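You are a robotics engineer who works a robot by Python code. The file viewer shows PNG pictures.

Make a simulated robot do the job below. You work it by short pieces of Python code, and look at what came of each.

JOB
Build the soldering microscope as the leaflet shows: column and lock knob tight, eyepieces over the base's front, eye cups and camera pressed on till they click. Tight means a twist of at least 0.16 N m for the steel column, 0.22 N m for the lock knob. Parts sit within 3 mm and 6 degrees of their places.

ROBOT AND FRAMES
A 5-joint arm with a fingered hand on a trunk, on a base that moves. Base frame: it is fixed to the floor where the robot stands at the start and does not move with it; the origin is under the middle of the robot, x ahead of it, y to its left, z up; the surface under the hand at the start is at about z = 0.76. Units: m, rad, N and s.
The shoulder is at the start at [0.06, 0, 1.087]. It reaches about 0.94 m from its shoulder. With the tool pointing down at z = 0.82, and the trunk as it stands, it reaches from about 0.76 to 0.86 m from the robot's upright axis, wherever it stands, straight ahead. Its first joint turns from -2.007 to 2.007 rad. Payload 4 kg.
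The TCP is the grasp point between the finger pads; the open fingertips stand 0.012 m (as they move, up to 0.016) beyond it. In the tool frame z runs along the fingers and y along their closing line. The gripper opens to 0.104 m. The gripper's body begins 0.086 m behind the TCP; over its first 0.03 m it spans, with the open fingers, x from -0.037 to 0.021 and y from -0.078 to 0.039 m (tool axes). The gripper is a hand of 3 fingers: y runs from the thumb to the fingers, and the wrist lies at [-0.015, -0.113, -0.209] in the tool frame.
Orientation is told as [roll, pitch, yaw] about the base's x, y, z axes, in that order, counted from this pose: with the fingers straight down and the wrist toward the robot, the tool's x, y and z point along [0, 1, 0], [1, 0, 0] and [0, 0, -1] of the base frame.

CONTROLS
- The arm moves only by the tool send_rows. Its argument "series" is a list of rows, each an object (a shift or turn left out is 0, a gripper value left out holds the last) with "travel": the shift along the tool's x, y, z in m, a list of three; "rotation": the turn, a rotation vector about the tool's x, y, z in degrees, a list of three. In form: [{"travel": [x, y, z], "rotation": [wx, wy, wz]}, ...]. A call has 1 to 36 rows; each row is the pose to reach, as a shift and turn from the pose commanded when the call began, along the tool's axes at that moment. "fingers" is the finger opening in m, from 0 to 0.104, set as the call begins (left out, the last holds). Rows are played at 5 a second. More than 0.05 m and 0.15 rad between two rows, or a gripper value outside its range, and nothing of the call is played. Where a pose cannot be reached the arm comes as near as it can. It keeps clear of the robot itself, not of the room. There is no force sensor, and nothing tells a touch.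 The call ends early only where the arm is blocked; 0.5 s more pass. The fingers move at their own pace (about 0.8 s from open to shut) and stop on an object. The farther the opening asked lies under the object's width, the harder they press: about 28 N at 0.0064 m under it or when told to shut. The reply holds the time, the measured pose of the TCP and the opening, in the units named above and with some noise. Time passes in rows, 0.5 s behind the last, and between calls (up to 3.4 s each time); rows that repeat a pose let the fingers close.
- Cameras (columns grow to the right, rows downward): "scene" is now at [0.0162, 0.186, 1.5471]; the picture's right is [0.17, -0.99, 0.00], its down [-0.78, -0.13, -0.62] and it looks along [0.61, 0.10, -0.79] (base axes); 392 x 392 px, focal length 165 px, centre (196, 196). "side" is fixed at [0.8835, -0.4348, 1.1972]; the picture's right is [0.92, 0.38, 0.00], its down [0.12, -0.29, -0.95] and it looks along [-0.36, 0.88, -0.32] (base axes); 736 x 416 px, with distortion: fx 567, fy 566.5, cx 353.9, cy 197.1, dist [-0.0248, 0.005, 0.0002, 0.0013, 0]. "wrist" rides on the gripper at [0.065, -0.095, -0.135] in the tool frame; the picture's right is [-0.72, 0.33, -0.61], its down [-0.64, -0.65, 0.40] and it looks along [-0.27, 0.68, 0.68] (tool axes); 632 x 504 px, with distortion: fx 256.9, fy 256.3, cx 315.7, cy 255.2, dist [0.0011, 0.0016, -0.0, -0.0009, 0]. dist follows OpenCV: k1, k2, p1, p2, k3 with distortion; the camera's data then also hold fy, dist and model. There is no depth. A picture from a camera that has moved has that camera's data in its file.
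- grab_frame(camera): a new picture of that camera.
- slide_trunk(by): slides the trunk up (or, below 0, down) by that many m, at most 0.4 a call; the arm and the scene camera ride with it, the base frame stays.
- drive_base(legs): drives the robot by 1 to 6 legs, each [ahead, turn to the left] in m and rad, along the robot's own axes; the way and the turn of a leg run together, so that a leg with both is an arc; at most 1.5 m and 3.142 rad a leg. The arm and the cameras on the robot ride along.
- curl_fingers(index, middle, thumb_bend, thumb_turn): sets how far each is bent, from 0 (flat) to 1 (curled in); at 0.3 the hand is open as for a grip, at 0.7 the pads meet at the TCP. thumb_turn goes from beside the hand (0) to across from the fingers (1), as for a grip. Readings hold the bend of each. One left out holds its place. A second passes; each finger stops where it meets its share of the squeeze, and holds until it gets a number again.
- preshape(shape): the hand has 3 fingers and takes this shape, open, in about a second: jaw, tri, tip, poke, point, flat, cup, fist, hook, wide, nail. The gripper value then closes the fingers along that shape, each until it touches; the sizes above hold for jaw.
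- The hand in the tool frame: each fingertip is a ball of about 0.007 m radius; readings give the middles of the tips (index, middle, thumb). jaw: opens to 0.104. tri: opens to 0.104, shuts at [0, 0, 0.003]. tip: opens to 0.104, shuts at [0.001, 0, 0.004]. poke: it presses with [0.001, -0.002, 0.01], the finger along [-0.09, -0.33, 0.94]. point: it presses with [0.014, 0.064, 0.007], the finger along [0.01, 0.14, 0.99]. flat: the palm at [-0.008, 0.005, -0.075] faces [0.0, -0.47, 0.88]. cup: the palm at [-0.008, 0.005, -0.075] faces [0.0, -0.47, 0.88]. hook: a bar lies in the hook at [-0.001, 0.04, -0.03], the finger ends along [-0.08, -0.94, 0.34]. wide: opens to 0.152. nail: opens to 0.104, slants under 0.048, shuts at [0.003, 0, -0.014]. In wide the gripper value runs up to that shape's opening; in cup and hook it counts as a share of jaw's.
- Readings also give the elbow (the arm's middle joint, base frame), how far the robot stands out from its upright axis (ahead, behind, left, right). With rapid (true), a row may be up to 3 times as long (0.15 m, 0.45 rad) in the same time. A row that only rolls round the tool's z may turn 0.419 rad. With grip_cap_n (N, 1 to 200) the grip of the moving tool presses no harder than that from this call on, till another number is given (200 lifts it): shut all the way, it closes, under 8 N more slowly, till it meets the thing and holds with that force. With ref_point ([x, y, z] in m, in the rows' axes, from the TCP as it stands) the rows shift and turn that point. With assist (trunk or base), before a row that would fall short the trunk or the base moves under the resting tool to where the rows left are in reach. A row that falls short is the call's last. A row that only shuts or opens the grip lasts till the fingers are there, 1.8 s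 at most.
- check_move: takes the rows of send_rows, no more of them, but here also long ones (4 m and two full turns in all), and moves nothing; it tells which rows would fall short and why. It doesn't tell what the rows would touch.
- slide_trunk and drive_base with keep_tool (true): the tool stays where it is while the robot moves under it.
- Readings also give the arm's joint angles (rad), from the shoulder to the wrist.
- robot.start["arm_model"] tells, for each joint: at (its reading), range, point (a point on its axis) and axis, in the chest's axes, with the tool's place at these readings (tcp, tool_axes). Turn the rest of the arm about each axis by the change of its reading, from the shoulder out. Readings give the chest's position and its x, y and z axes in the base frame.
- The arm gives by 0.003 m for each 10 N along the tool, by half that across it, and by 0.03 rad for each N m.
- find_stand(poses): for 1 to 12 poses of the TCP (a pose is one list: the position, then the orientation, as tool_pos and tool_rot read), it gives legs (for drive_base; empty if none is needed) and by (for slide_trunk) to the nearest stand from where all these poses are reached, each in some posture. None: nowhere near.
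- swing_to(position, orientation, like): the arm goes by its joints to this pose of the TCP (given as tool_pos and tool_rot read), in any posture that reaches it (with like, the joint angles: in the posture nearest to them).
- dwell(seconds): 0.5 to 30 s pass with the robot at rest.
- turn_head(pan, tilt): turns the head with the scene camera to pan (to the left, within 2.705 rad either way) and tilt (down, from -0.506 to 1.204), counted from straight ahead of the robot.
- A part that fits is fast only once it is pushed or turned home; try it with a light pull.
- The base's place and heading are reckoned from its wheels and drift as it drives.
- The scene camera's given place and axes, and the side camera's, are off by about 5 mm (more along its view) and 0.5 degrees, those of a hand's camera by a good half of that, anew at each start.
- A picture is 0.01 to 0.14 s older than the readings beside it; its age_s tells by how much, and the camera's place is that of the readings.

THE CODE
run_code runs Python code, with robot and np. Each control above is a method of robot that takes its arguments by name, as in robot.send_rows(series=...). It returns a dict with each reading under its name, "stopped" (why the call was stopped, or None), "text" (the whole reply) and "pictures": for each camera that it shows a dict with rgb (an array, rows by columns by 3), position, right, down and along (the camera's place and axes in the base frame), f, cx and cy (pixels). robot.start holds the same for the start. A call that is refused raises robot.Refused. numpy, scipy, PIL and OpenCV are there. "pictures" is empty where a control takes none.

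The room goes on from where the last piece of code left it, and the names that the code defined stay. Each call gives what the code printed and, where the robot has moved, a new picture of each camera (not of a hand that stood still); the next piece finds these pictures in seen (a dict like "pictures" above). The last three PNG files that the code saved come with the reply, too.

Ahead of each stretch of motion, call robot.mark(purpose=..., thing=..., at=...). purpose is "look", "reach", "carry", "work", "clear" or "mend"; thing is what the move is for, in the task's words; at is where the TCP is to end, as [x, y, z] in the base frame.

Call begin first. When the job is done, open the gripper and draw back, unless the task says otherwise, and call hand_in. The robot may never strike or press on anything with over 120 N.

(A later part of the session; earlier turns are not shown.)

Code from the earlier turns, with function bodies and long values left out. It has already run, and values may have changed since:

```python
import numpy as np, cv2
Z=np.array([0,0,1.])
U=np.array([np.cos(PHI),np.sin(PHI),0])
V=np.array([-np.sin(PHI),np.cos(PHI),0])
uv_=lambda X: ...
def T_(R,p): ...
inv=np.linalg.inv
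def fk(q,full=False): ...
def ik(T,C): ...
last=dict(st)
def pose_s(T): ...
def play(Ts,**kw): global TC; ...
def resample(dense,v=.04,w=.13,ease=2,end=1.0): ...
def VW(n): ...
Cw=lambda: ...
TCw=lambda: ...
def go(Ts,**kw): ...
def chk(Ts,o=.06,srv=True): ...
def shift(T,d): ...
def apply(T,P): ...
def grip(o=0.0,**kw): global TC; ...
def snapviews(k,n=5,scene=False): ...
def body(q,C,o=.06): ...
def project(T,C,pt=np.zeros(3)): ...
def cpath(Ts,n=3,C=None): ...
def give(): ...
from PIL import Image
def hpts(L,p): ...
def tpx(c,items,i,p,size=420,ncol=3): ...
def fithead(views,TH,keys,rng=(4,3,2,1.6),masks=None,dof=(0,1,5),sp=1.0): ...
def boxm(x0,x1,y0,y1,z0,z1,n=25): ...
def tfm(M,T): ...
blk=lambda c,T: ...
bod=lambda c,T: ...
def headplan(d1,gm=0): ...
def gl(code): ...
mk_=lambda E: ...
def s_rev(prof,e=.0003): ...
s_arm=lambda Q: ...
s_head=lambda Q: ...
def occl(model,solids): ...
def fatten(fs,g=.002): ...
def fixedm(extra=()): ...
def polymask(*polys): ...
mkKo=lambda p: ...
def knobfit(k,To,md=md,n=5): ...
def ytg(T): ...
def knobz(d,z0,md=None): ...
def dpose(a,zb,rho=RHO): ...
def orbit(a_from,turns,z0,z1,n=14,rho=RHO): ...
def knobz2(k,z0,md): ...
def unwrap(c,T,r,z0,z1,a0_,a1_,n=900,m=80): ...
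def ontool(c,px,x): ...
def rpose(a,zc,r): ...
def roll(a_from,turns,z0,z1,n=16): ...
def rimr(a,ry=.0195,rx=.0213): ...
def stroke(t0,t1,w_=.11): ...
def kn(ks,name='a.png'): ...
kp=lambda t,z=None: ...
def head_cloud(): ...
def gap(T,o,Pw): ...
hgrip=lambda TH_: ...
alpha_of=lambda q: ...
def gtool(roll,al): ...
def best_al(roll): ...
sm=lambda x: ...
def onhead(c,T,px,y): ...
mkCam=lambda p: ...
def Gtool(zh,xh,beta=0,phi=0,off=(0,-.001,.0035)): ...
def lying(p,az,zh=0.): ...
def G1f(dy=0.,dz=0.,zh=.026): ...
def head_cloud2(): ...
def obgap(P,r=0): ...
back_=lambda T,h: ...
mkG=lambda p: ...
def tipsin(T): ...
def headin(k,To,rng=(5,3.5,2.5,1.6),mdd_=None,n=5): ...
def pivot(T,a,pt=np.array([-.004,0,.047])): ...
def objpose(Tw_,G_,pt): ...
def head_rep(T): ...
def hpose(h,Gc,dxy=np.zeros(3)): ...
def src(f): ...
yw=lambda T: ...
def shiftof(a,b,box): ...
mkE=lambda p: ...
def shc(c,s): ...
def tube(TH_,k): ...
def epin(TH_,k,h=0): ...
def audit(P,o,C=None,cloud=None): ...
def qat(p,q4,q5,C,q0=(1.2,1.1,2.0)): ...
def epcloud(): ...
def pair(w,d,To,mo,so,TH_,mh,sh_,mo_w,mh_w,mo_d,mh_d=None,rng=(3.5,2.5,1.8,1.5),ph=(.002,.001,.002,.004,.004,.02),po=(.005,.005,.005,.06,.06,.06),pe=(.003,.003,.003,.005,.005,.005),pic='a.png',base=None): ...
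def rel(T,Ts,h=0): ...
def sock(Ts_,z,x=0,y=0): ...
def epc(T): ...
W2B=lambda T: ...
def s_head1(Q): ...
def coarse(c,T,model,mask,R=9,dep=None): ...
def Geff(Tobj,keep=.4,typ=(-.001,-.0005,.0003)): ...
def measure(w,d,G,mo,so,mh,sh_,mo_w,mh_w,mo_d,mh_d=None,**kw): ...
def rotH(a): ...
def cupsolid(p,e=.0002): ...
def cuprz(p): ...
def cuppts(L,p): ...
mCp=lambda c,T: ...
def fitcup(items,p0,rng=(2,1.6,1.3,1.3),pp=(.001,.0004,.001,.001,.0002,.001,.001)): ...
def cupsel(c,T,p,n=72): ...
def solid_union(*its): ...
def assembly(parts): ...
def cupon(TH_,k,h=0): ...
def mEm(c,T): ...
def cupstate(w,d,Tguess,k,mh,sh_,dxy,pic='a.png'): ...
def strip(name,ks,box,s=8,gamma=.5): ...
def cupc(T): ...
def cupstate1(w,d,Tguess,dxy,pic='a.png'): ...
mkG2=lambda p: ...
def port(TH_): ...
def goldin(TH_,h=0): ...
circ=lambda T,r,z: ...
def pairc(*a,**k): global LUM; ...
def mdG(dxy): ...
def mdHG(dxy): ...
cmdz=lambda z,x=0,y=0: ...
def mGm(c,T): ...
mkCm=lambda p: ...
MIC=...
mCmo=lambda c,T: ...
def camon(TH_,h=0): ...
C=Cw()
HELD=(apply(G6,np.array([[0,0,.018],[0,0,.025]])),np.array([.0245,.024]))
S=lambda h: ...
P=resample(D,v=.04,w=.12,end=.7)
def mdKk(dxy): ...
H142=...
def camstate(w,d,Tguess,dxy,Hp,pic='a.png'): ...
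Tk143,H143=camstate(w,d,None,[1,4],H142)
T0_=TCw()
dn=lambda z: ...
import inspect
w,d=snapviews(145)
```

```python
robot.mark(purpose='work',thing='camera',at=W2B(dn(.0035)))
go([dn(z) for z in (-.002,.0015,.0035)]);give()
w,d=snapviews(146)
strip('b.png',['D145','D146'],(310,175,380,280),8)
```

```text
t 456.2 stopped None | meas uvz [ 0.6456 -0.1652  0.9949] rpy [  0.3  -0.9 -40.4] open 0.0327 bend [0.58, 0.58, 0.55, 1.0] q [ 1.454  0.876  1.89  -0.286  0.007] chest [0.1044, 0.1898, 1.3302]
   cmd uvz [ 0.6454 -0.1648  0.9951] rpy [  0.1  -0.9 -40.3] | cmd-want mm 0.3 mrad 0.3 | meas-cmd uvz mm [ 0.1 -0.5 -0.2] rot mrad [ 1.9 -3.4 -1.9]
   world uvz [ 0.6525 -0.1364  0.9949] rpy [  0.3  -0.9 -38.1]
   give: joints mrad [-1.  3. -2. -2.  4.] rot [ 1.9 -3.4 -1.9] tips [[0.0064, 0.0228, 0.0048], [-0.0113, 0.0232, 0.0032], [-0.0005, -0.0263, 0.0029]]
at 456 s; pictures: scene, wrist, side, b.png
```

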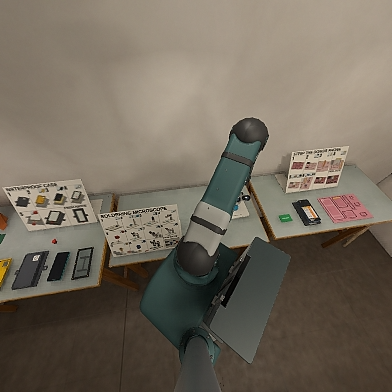

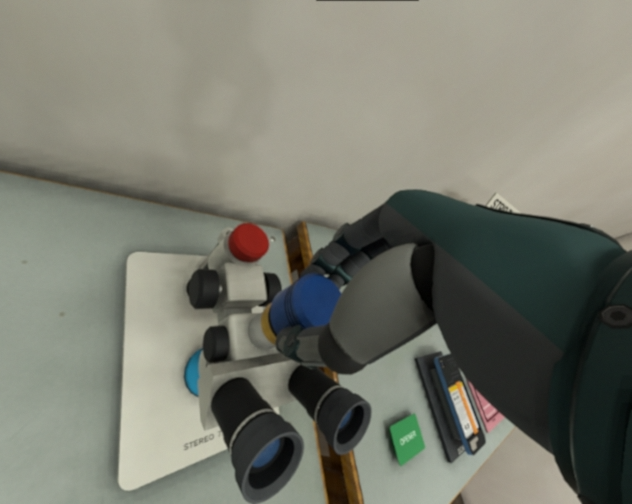

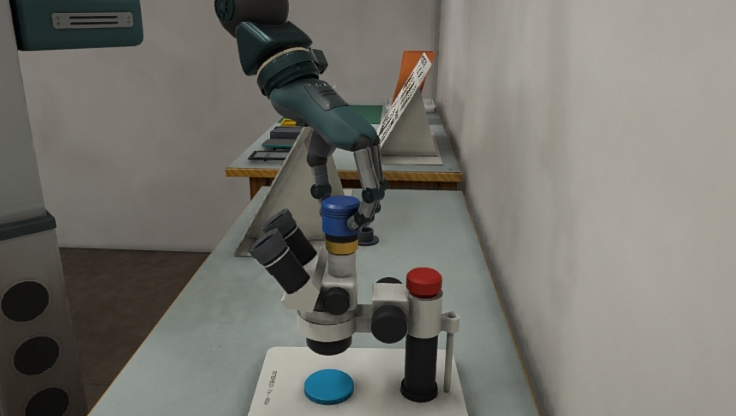

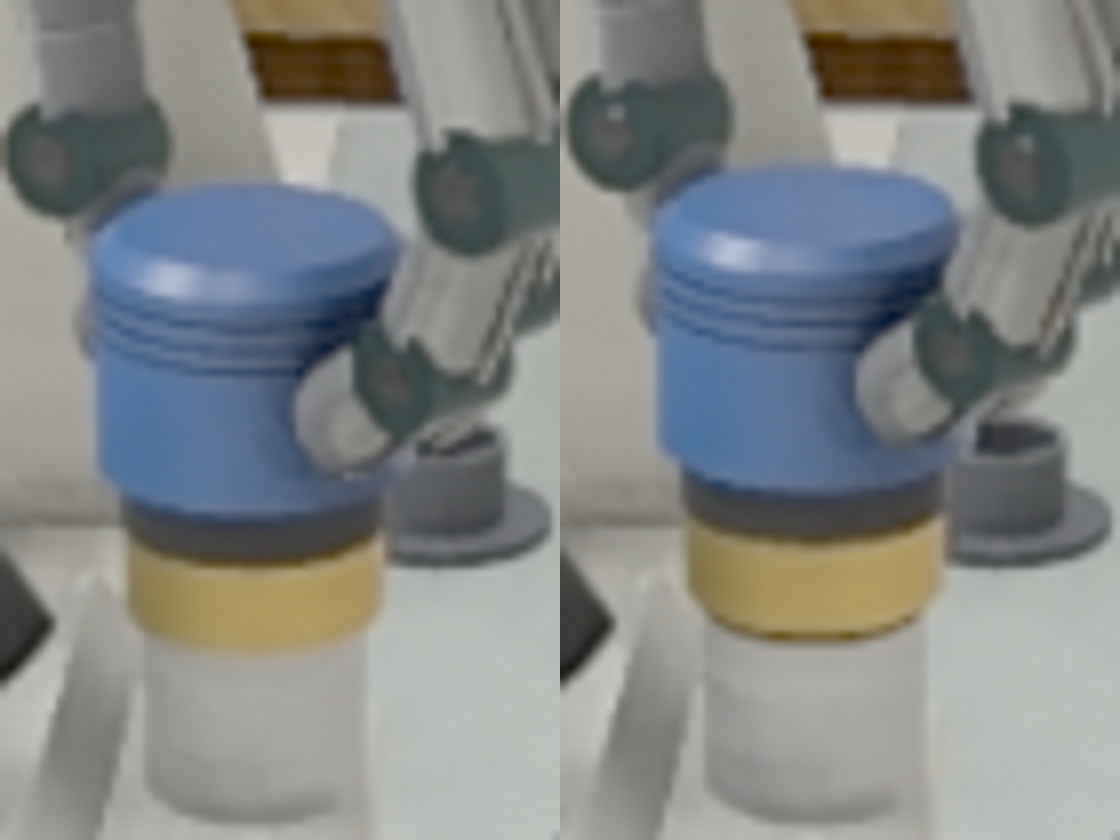

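```python
robot.mark(purpose='work',thing='camera',at=W2B(dn(-.002)))
go([dn(z) for z in (.001,-.002)]);give()
w,d=snapviews(147)
strip('b.png',['D145','D147'],(310,175,380,280),8)
T_=dn(-.002);C=Cw()
print(np.round(ik(T_,C)[0],3), np.round(uv_(C[:3,3]),3))
P=[project(shift(T_,z*Z),C) for z in (0,.01,.03,.055,.08,.11)]
for T in P: print(np.round(ik(T,C)[0],3))
audit(P,.06)
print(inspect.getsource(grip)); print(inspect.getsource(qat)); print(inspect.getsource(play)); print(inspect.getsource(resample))
```

```text
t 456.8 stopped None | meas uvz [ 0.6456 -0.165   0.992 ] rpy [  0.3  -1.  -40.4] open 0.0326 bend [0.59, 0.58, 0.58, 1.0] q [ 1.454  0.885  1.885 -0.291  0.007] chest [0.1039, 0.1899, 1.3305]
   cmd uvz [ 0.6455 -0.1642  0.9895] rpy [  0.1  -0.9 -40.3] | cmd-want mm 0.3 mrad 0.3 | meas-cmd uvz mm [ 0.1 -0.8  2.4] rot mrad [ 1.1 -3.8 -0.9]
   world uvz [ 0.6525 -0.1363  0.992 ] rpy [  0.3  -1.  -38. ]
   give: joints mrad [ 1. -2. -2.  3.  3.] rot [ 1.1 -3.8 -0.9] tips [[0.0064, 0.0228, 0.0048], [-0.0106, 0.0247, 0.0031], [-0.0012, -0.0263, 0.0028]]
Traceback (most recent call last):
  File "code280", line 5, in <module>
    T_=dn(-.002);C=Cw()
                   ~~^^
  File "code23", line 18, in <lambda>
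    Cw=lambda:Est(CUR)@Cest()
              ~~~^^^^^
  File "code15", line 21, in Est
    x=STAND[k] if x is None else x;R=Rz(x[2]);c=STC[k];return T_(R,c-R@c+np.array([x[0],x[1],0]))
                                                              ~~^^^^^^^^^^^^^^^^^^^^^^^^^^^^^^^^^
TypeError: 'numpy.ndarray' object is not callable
at 457 s; pictures: scene, wrist, side, b.png
```

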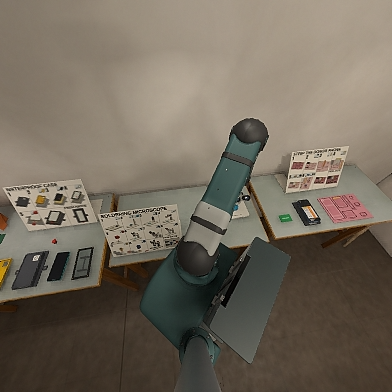

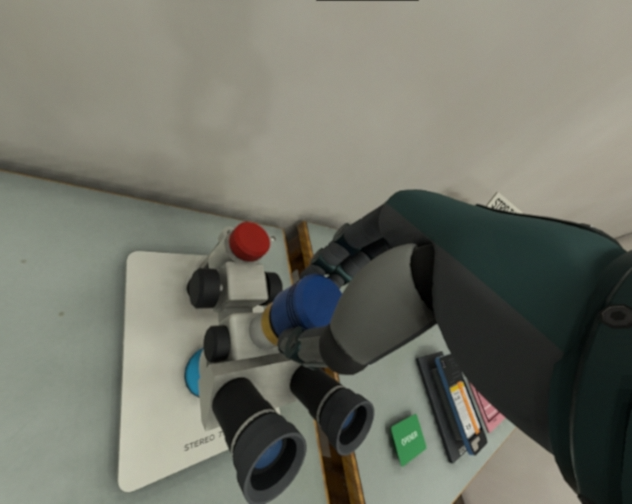

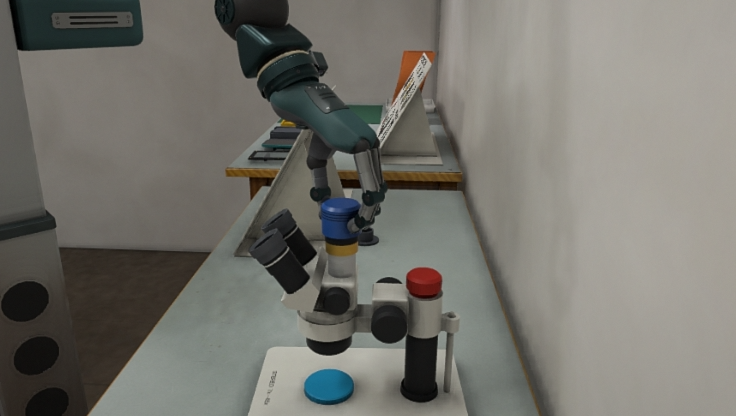

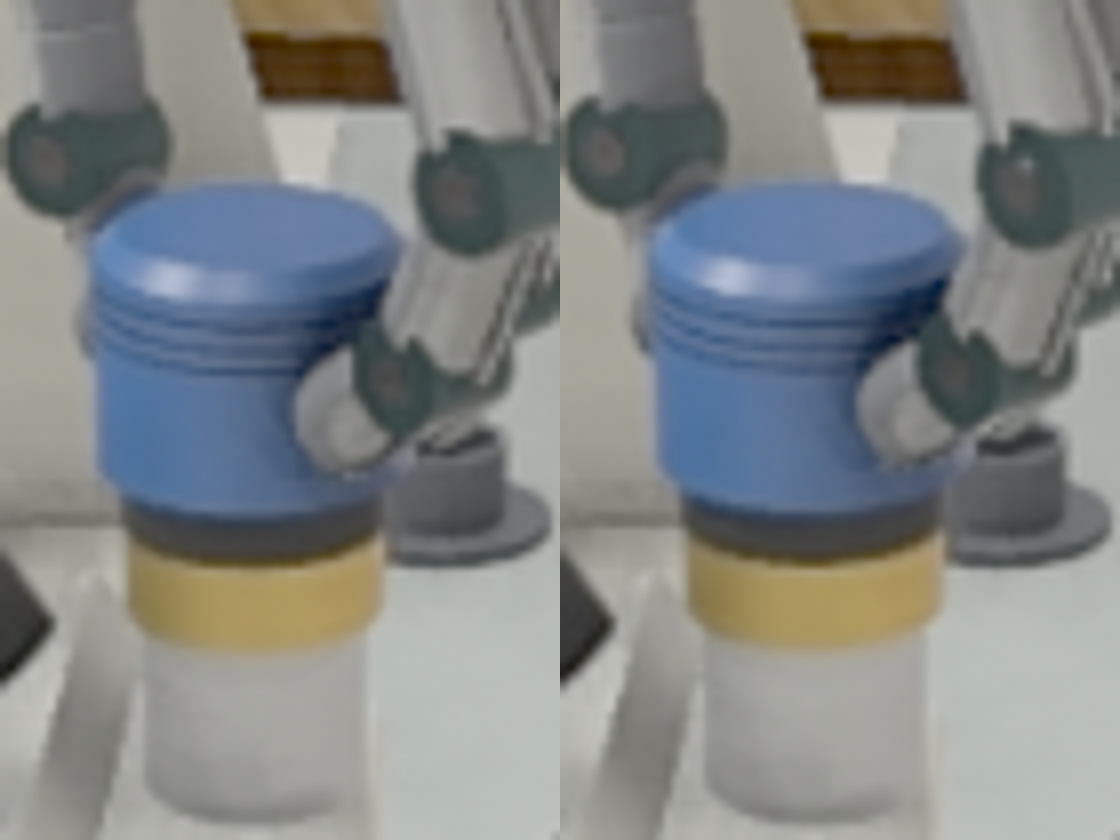

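```python
def T_(R,p):
    M=np.eye(4);M[:3,:3]=R;M[:3,3]=p;return M
Tq=dn(-.002);C=Cw()
print(np.round(TCw()-Tq,4))
print(np.round(ik(Tq,C)[0],3), np.round(uv_(C[:3,3]),3))
P=[project(shift(Tq,z*Z),C) for z in (0,.01,.03,.055,.08,.11)]
for T in P: print(np.round(ik(T,C)[0],3))
audit(P,.06)
```

```text
[[ 0.0001 -0.      0.0001 -0.    ]
 [-0.     -0.0001 -0.0003  0.0003]
 [-0.0003  0.0002  0.     -0.0001]
 [ 0.      0.      0.      0.    ]]
[ 1.454  0.887  1.887 -0.293  0.003] [0.154 0.156 1.329]
[ 1.454  0.887  1.887 -0.293  0.003]
[ 1.454  0.861  1.897 -0.277  0.003]
[ 1.454  0.809  1.916 -0.244  0.003]
[ 1.454  0.746  1.934 -0.2    0.003]
[ 1.454  0.684  1.948 -0.151  0.003]
[ 1.454  0.613  1.957 -0.089  0.003]
u v z | leaflet wall mic parts table
[[ 652 -136  990  270  171  -10 2301  197]
 [ 652 -136 1000  274  171   -2 2303  207]
 [ 652 -136 1020  282  171   17 2306  227]
 [ 652 -136 1045  294  171   42 2310  252]
 [ 652 -136 1070  308  171   67 2315  277]
 [ 652 -136 1100  326  171   96 2321  307]]
at 457 s; pictures: none, as the robot has not moved
```

```python
T0x=TCw()
A=project(shift(T0x,.085*Z),C)
q=ik(A,C)[0]
for du,dv,dz in ((-.07,.07,.15),(-.09,.05,.16),(-.10,.10,.15)):
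    p=T0x[:3,3]+du*U+dv*V+dz*Z
    qq=qat(p,-.15,0.003,C,q0=q[:3]);print(np.round(qq,3),pose_s(C@fk(qq)))
p=T0x[:3,3]-.08*U+.07*V+.15*Z
B=C@fk(qat(p,-.15,.003,C,q0=q[:3]))
Pout=resample(cpath([T0x,A,B]),v=.035,w=.12)
audit(Pout,.066);chk(Pout,.066)
```

```text
[ 1.427  0.33   2.301 -0.15   0.003] uvz [ 0.5824 -0.0654  1.1395] rpy [  0.1  -0.9 -36.4]
[ 1.487  0.292  2.324 -0.15   0.003] uvz [ 0.5624 -0.0854  1.1495] rpy [  0.1  -1.7 -39.9]
[ 1.412  0.251  2.413 -0.15   0.003] uvz [ 0.5524 -0.0354  1.1395] rpy [  0.1   1.1 -35.5]
u v z | leaflet wall mic parts table
[[ 652 -135 1001  274  169   -1 2303  208]
 [ 652 -135 1023  284  169   21 2306  230]
 [ 649 -132 1056  297  173   53 2313  263]
 [ 635 -120 1084  302  186   78 2324  291]
 [ 615 -103 1105  302  206   91 2335  312]
 [ 594  -84 1122  301  227  107 2347  329]
 [ 580  -72 1134  303  242  120 2354  341]
 [ 572  -65 1140  304  249  127 2358  347]]
rows 8 leaflet 0.274 wall 0.169 oop 0.0000 limit 0.24 q4min 1.90
every row is in reach
at 457 s; pictures: scene, wrist, side
```

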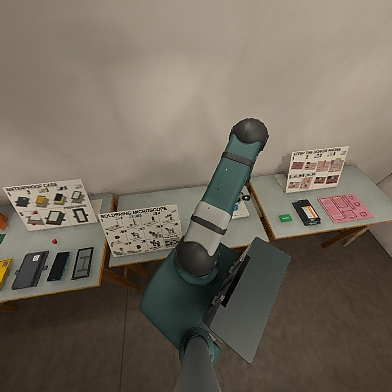

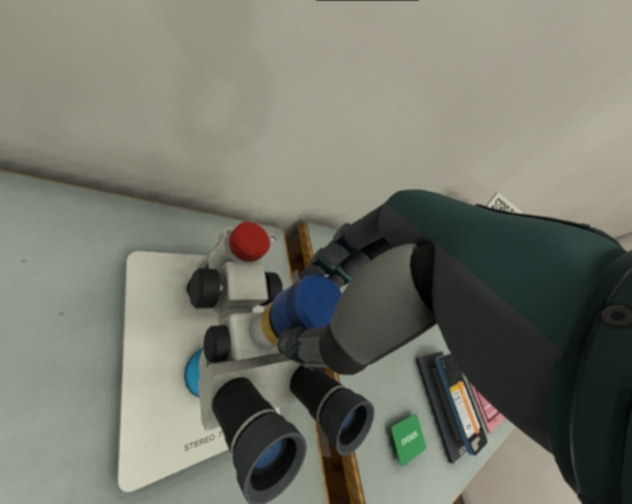

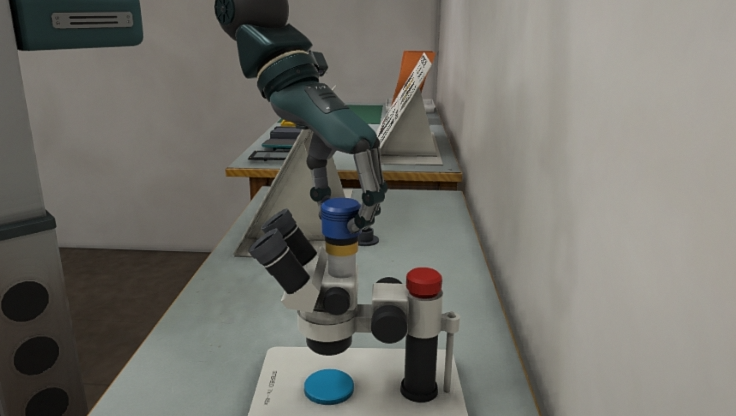

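```python
q=ik(T0x,C)[0]
for o in (.033,.05,.056,.06,.066):
    Pb,r=body(q,C,o);D_=np.linalg.norm(Pb[:,None]-MIC[None],axis=2)-r[:,None]
    i,j=np.unravel_index(D_.argmin(),D_.shape)
    print(o,round(1000*D_[i,j],1),'r',r[i],'tool',np.round(1000*apply(inv(T0x),Pb[i]),0),'mic pt',np.round(1000*uv_(MIC[j])))
    th=apply(T0x,np.array([0,-(o/2+.007+.003),.003]));Dm=np.linalg.norm(MIC-th,axis=1);print('   thumb tip gap',round(1000*(Dm.min()-.007),1),np.round(1000*uv_(MIC[Dm.argmin()])),np.round(1000*uv_(th)))
print(HELD is None)
```

```text
0.033 -10.4 r 0.0245 tool [-3. -1.  9.] mic pt [ 658. -132.  970.]
   thumb tip gap 14.2 [ 641. -129.  970.] [ 632. -119.  986.]
0.05 -10.4 r 0.0245 tool [-3. -1.  9.] mic pt [ 658. -132.  970.]
   thumb tip gap 20.5 [ 641. -129.  970.] [ 625. -114.  986.]
0.056 -10.4 r 0.0245 tool [-3. -1.  9.] mic pt [ 658. -132.  970.]
   thumb tip gap 23.0 [ 641. -129.  970.] [ 622. -112.  986.]
0.06 -10.4 r 0.0245 tool [-3. -1.  9.] mic pt [ 658. -132.  970.]
   thumb tip gap 24.2 [ 594. -109.  971.] [ 621. -111.  986.]
0.066 -10.4 r 0.0245 tool [-3. -1.  9.] mic pt [ 658. -132.  970.]
   thumb tip gap 22.0 [ 594. -109.  971.] [ 619. -109.  986.]
False
at 457 s; pictures: none, as the robot has not moved
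```

```python
HELD=None
robot.mark(purpose='clear',thing='camera',at=W2B(B))
grip(.066)
print(last['text'][:200])
if last.get('opening',.06)>.055 or True:
    o_=[v for k,v in last.items() if 'open' in k or k=='fingers'];print(o_)
    tips=np.array(last['fingertips'])
    if tips[0,1]-tips[2,1]>.07: go(Pout)
w,d=snapviews(148,scene=True)
strip('b.png',['D147','D148'],(240,185,470,410),3)
```

```text
t 458.0 stopped None | meas uvz [ 0.6457 -0.165   0.9904] rpy [  0.3  -0.9 -40.3] open 0.0652 bend [0.44, 0.45, 0.46, 1.0] q [ 1.452  0.888  1.885 -0.293  0.007] chest [0.1044, 0.1899, 1.3303]
   tips [[0.0056, 0.0404, 0.0039], [-0.0115, 0.0403, 0.004], [0.0003, -0.0409, 0.0032]]
t: 458.0
tool_pos: [0.6651, 0.0492, 0.9893]
tool_rot: [0.006, -0.014, -0.383]
opening: 0.0652
shape: jaw
bend: [0.44, 0.45, 0.46, 1.0]
fingertips: [[0.0056, 0.0404, 0.0039], [-0.0115, 0.0403, 0.004], 
[0.0652]
t 460.1 stopped None | meas uvz [ 0.5662 -0.0911  1.14  ] rpy [ -0.1  -0.5 -39.2] open 0.0657 bend [0.44, 0.45, 0.46, 1.0] q [ 1.44   0.312  2.323 -0.152 -0.002] chest [0.1043, 0.19, 1.3303]
   cmd uvz [ 0.5685 -0.0912  1.1395] rpy [  0.1  -0.5 -39.5] | cmd-want mm 0.2 mrad 0.1 | meas-cmd uvz mm [-2.3  0.1  0.5] rot mrad [-3.5  1.   5.6]
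   world uvz [ 0.5702 -0.0656  1.14  ] rpy [ -0.1  -0.5 -36.8]
at 460 s; pictures: scene, wrist, side, b.png
```

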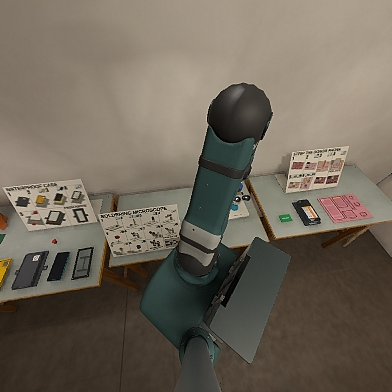

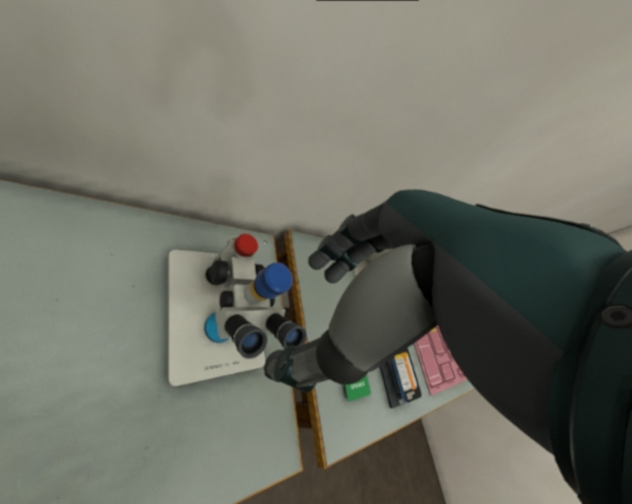

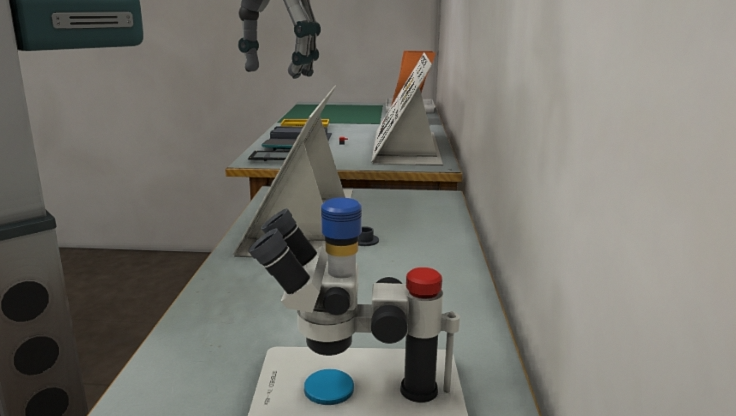

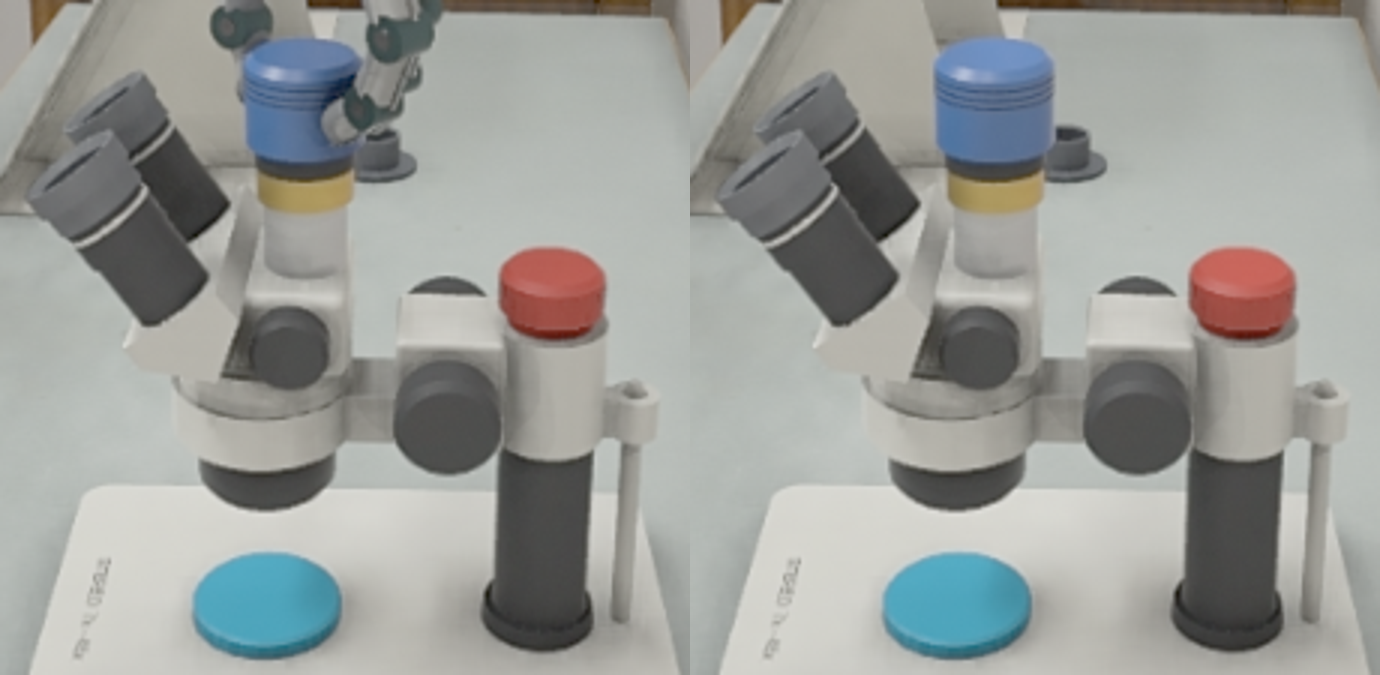

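```python
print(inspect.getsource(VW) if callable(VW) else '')
p0=robot.start['pictures']
a=p0['side']['rgb'].astype(np.uint8);b=np.clip(VW('D148')['rgb'],0,255).astype(np.uint8)
Image.fromarray(np.vstack([a,b])).resize((736*3//2,832*3//2),Image.BICUBIC).save('a.png')
strip('b.png',['D148'],(240,185,480,416),5)
import glob,os
print(sorted(glob.glob('*.png')))
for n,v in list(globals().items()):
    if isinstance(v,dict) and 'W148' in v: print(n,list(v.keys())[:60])
```

```text
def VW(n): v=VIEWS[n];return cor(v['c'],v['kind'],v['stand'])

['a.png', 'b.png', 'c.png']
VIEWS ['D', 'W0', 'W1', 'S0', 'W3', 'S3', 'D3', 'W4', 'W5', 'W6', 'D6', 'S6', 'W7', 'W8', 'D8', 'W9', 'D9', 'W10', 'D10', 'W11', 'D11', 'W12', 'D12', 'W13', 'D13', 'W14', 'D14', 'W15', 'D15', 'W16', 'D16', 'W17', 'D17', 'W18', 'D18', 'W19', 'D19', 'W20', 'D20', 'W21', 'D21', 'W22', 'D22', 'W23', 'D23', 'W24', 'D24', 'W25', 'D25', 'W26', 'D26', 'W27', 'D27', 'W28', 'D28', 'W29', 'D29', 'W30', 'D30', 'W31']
at 460 s; pictures: a.png, b.png
```

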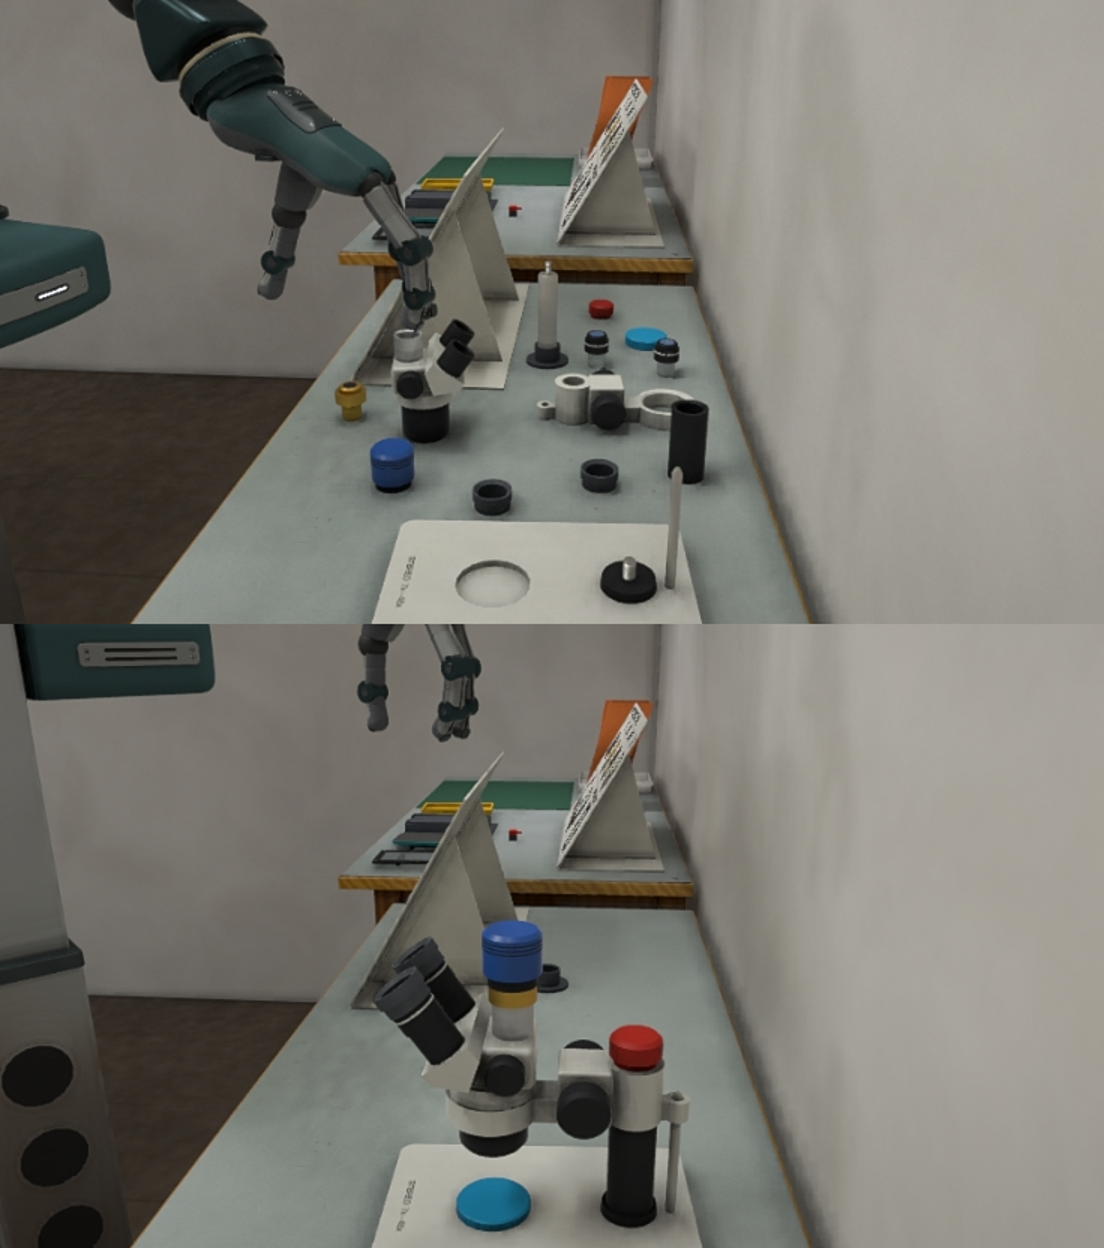

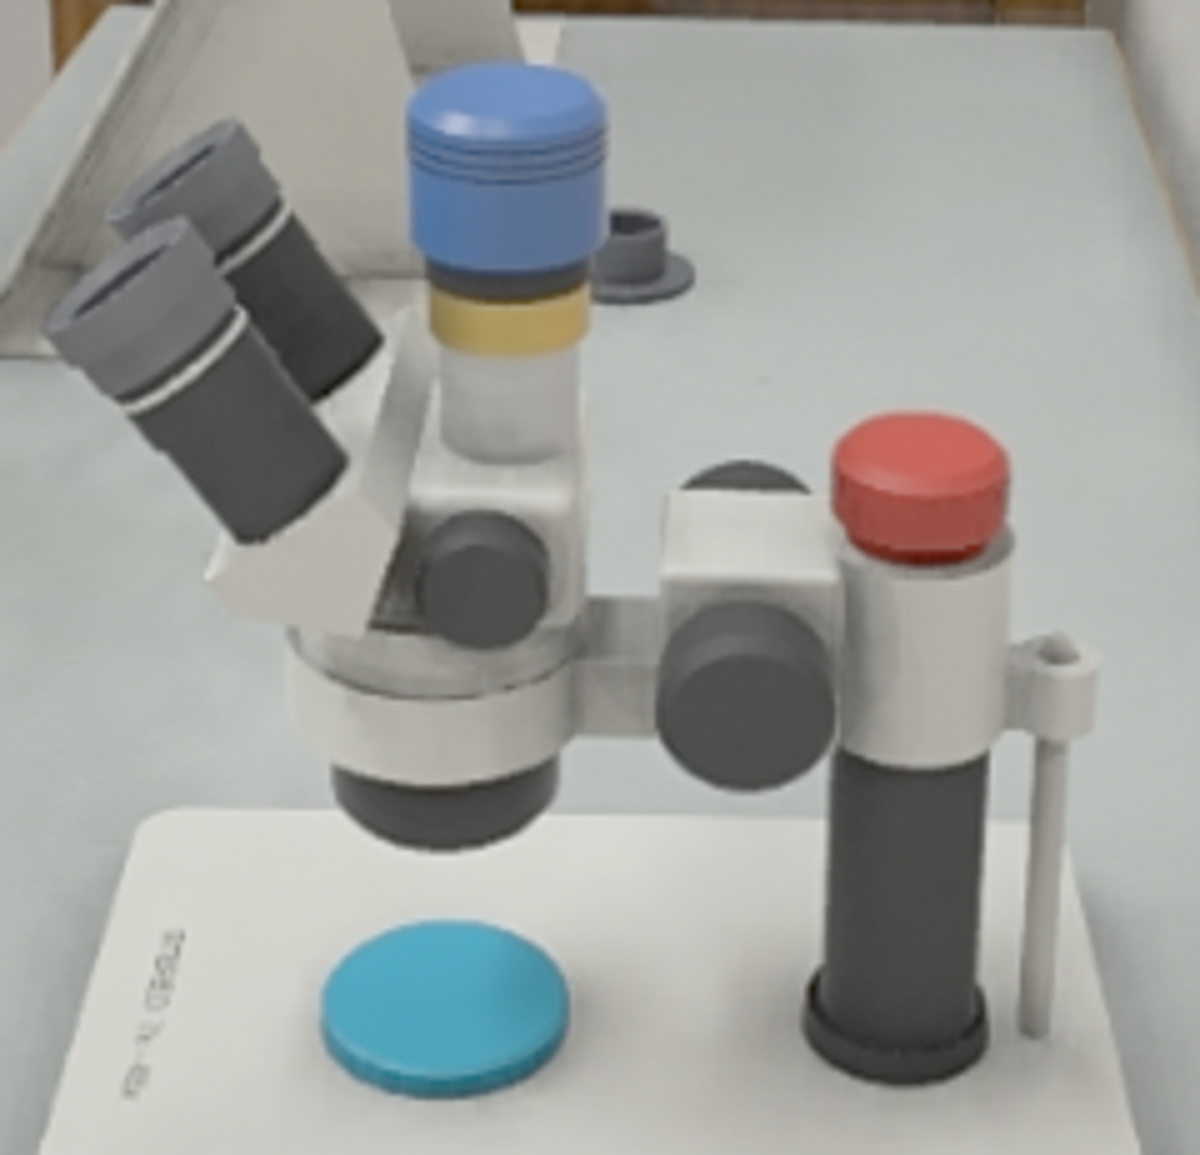

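Request:
hand_in()

```text
Handed in.
```

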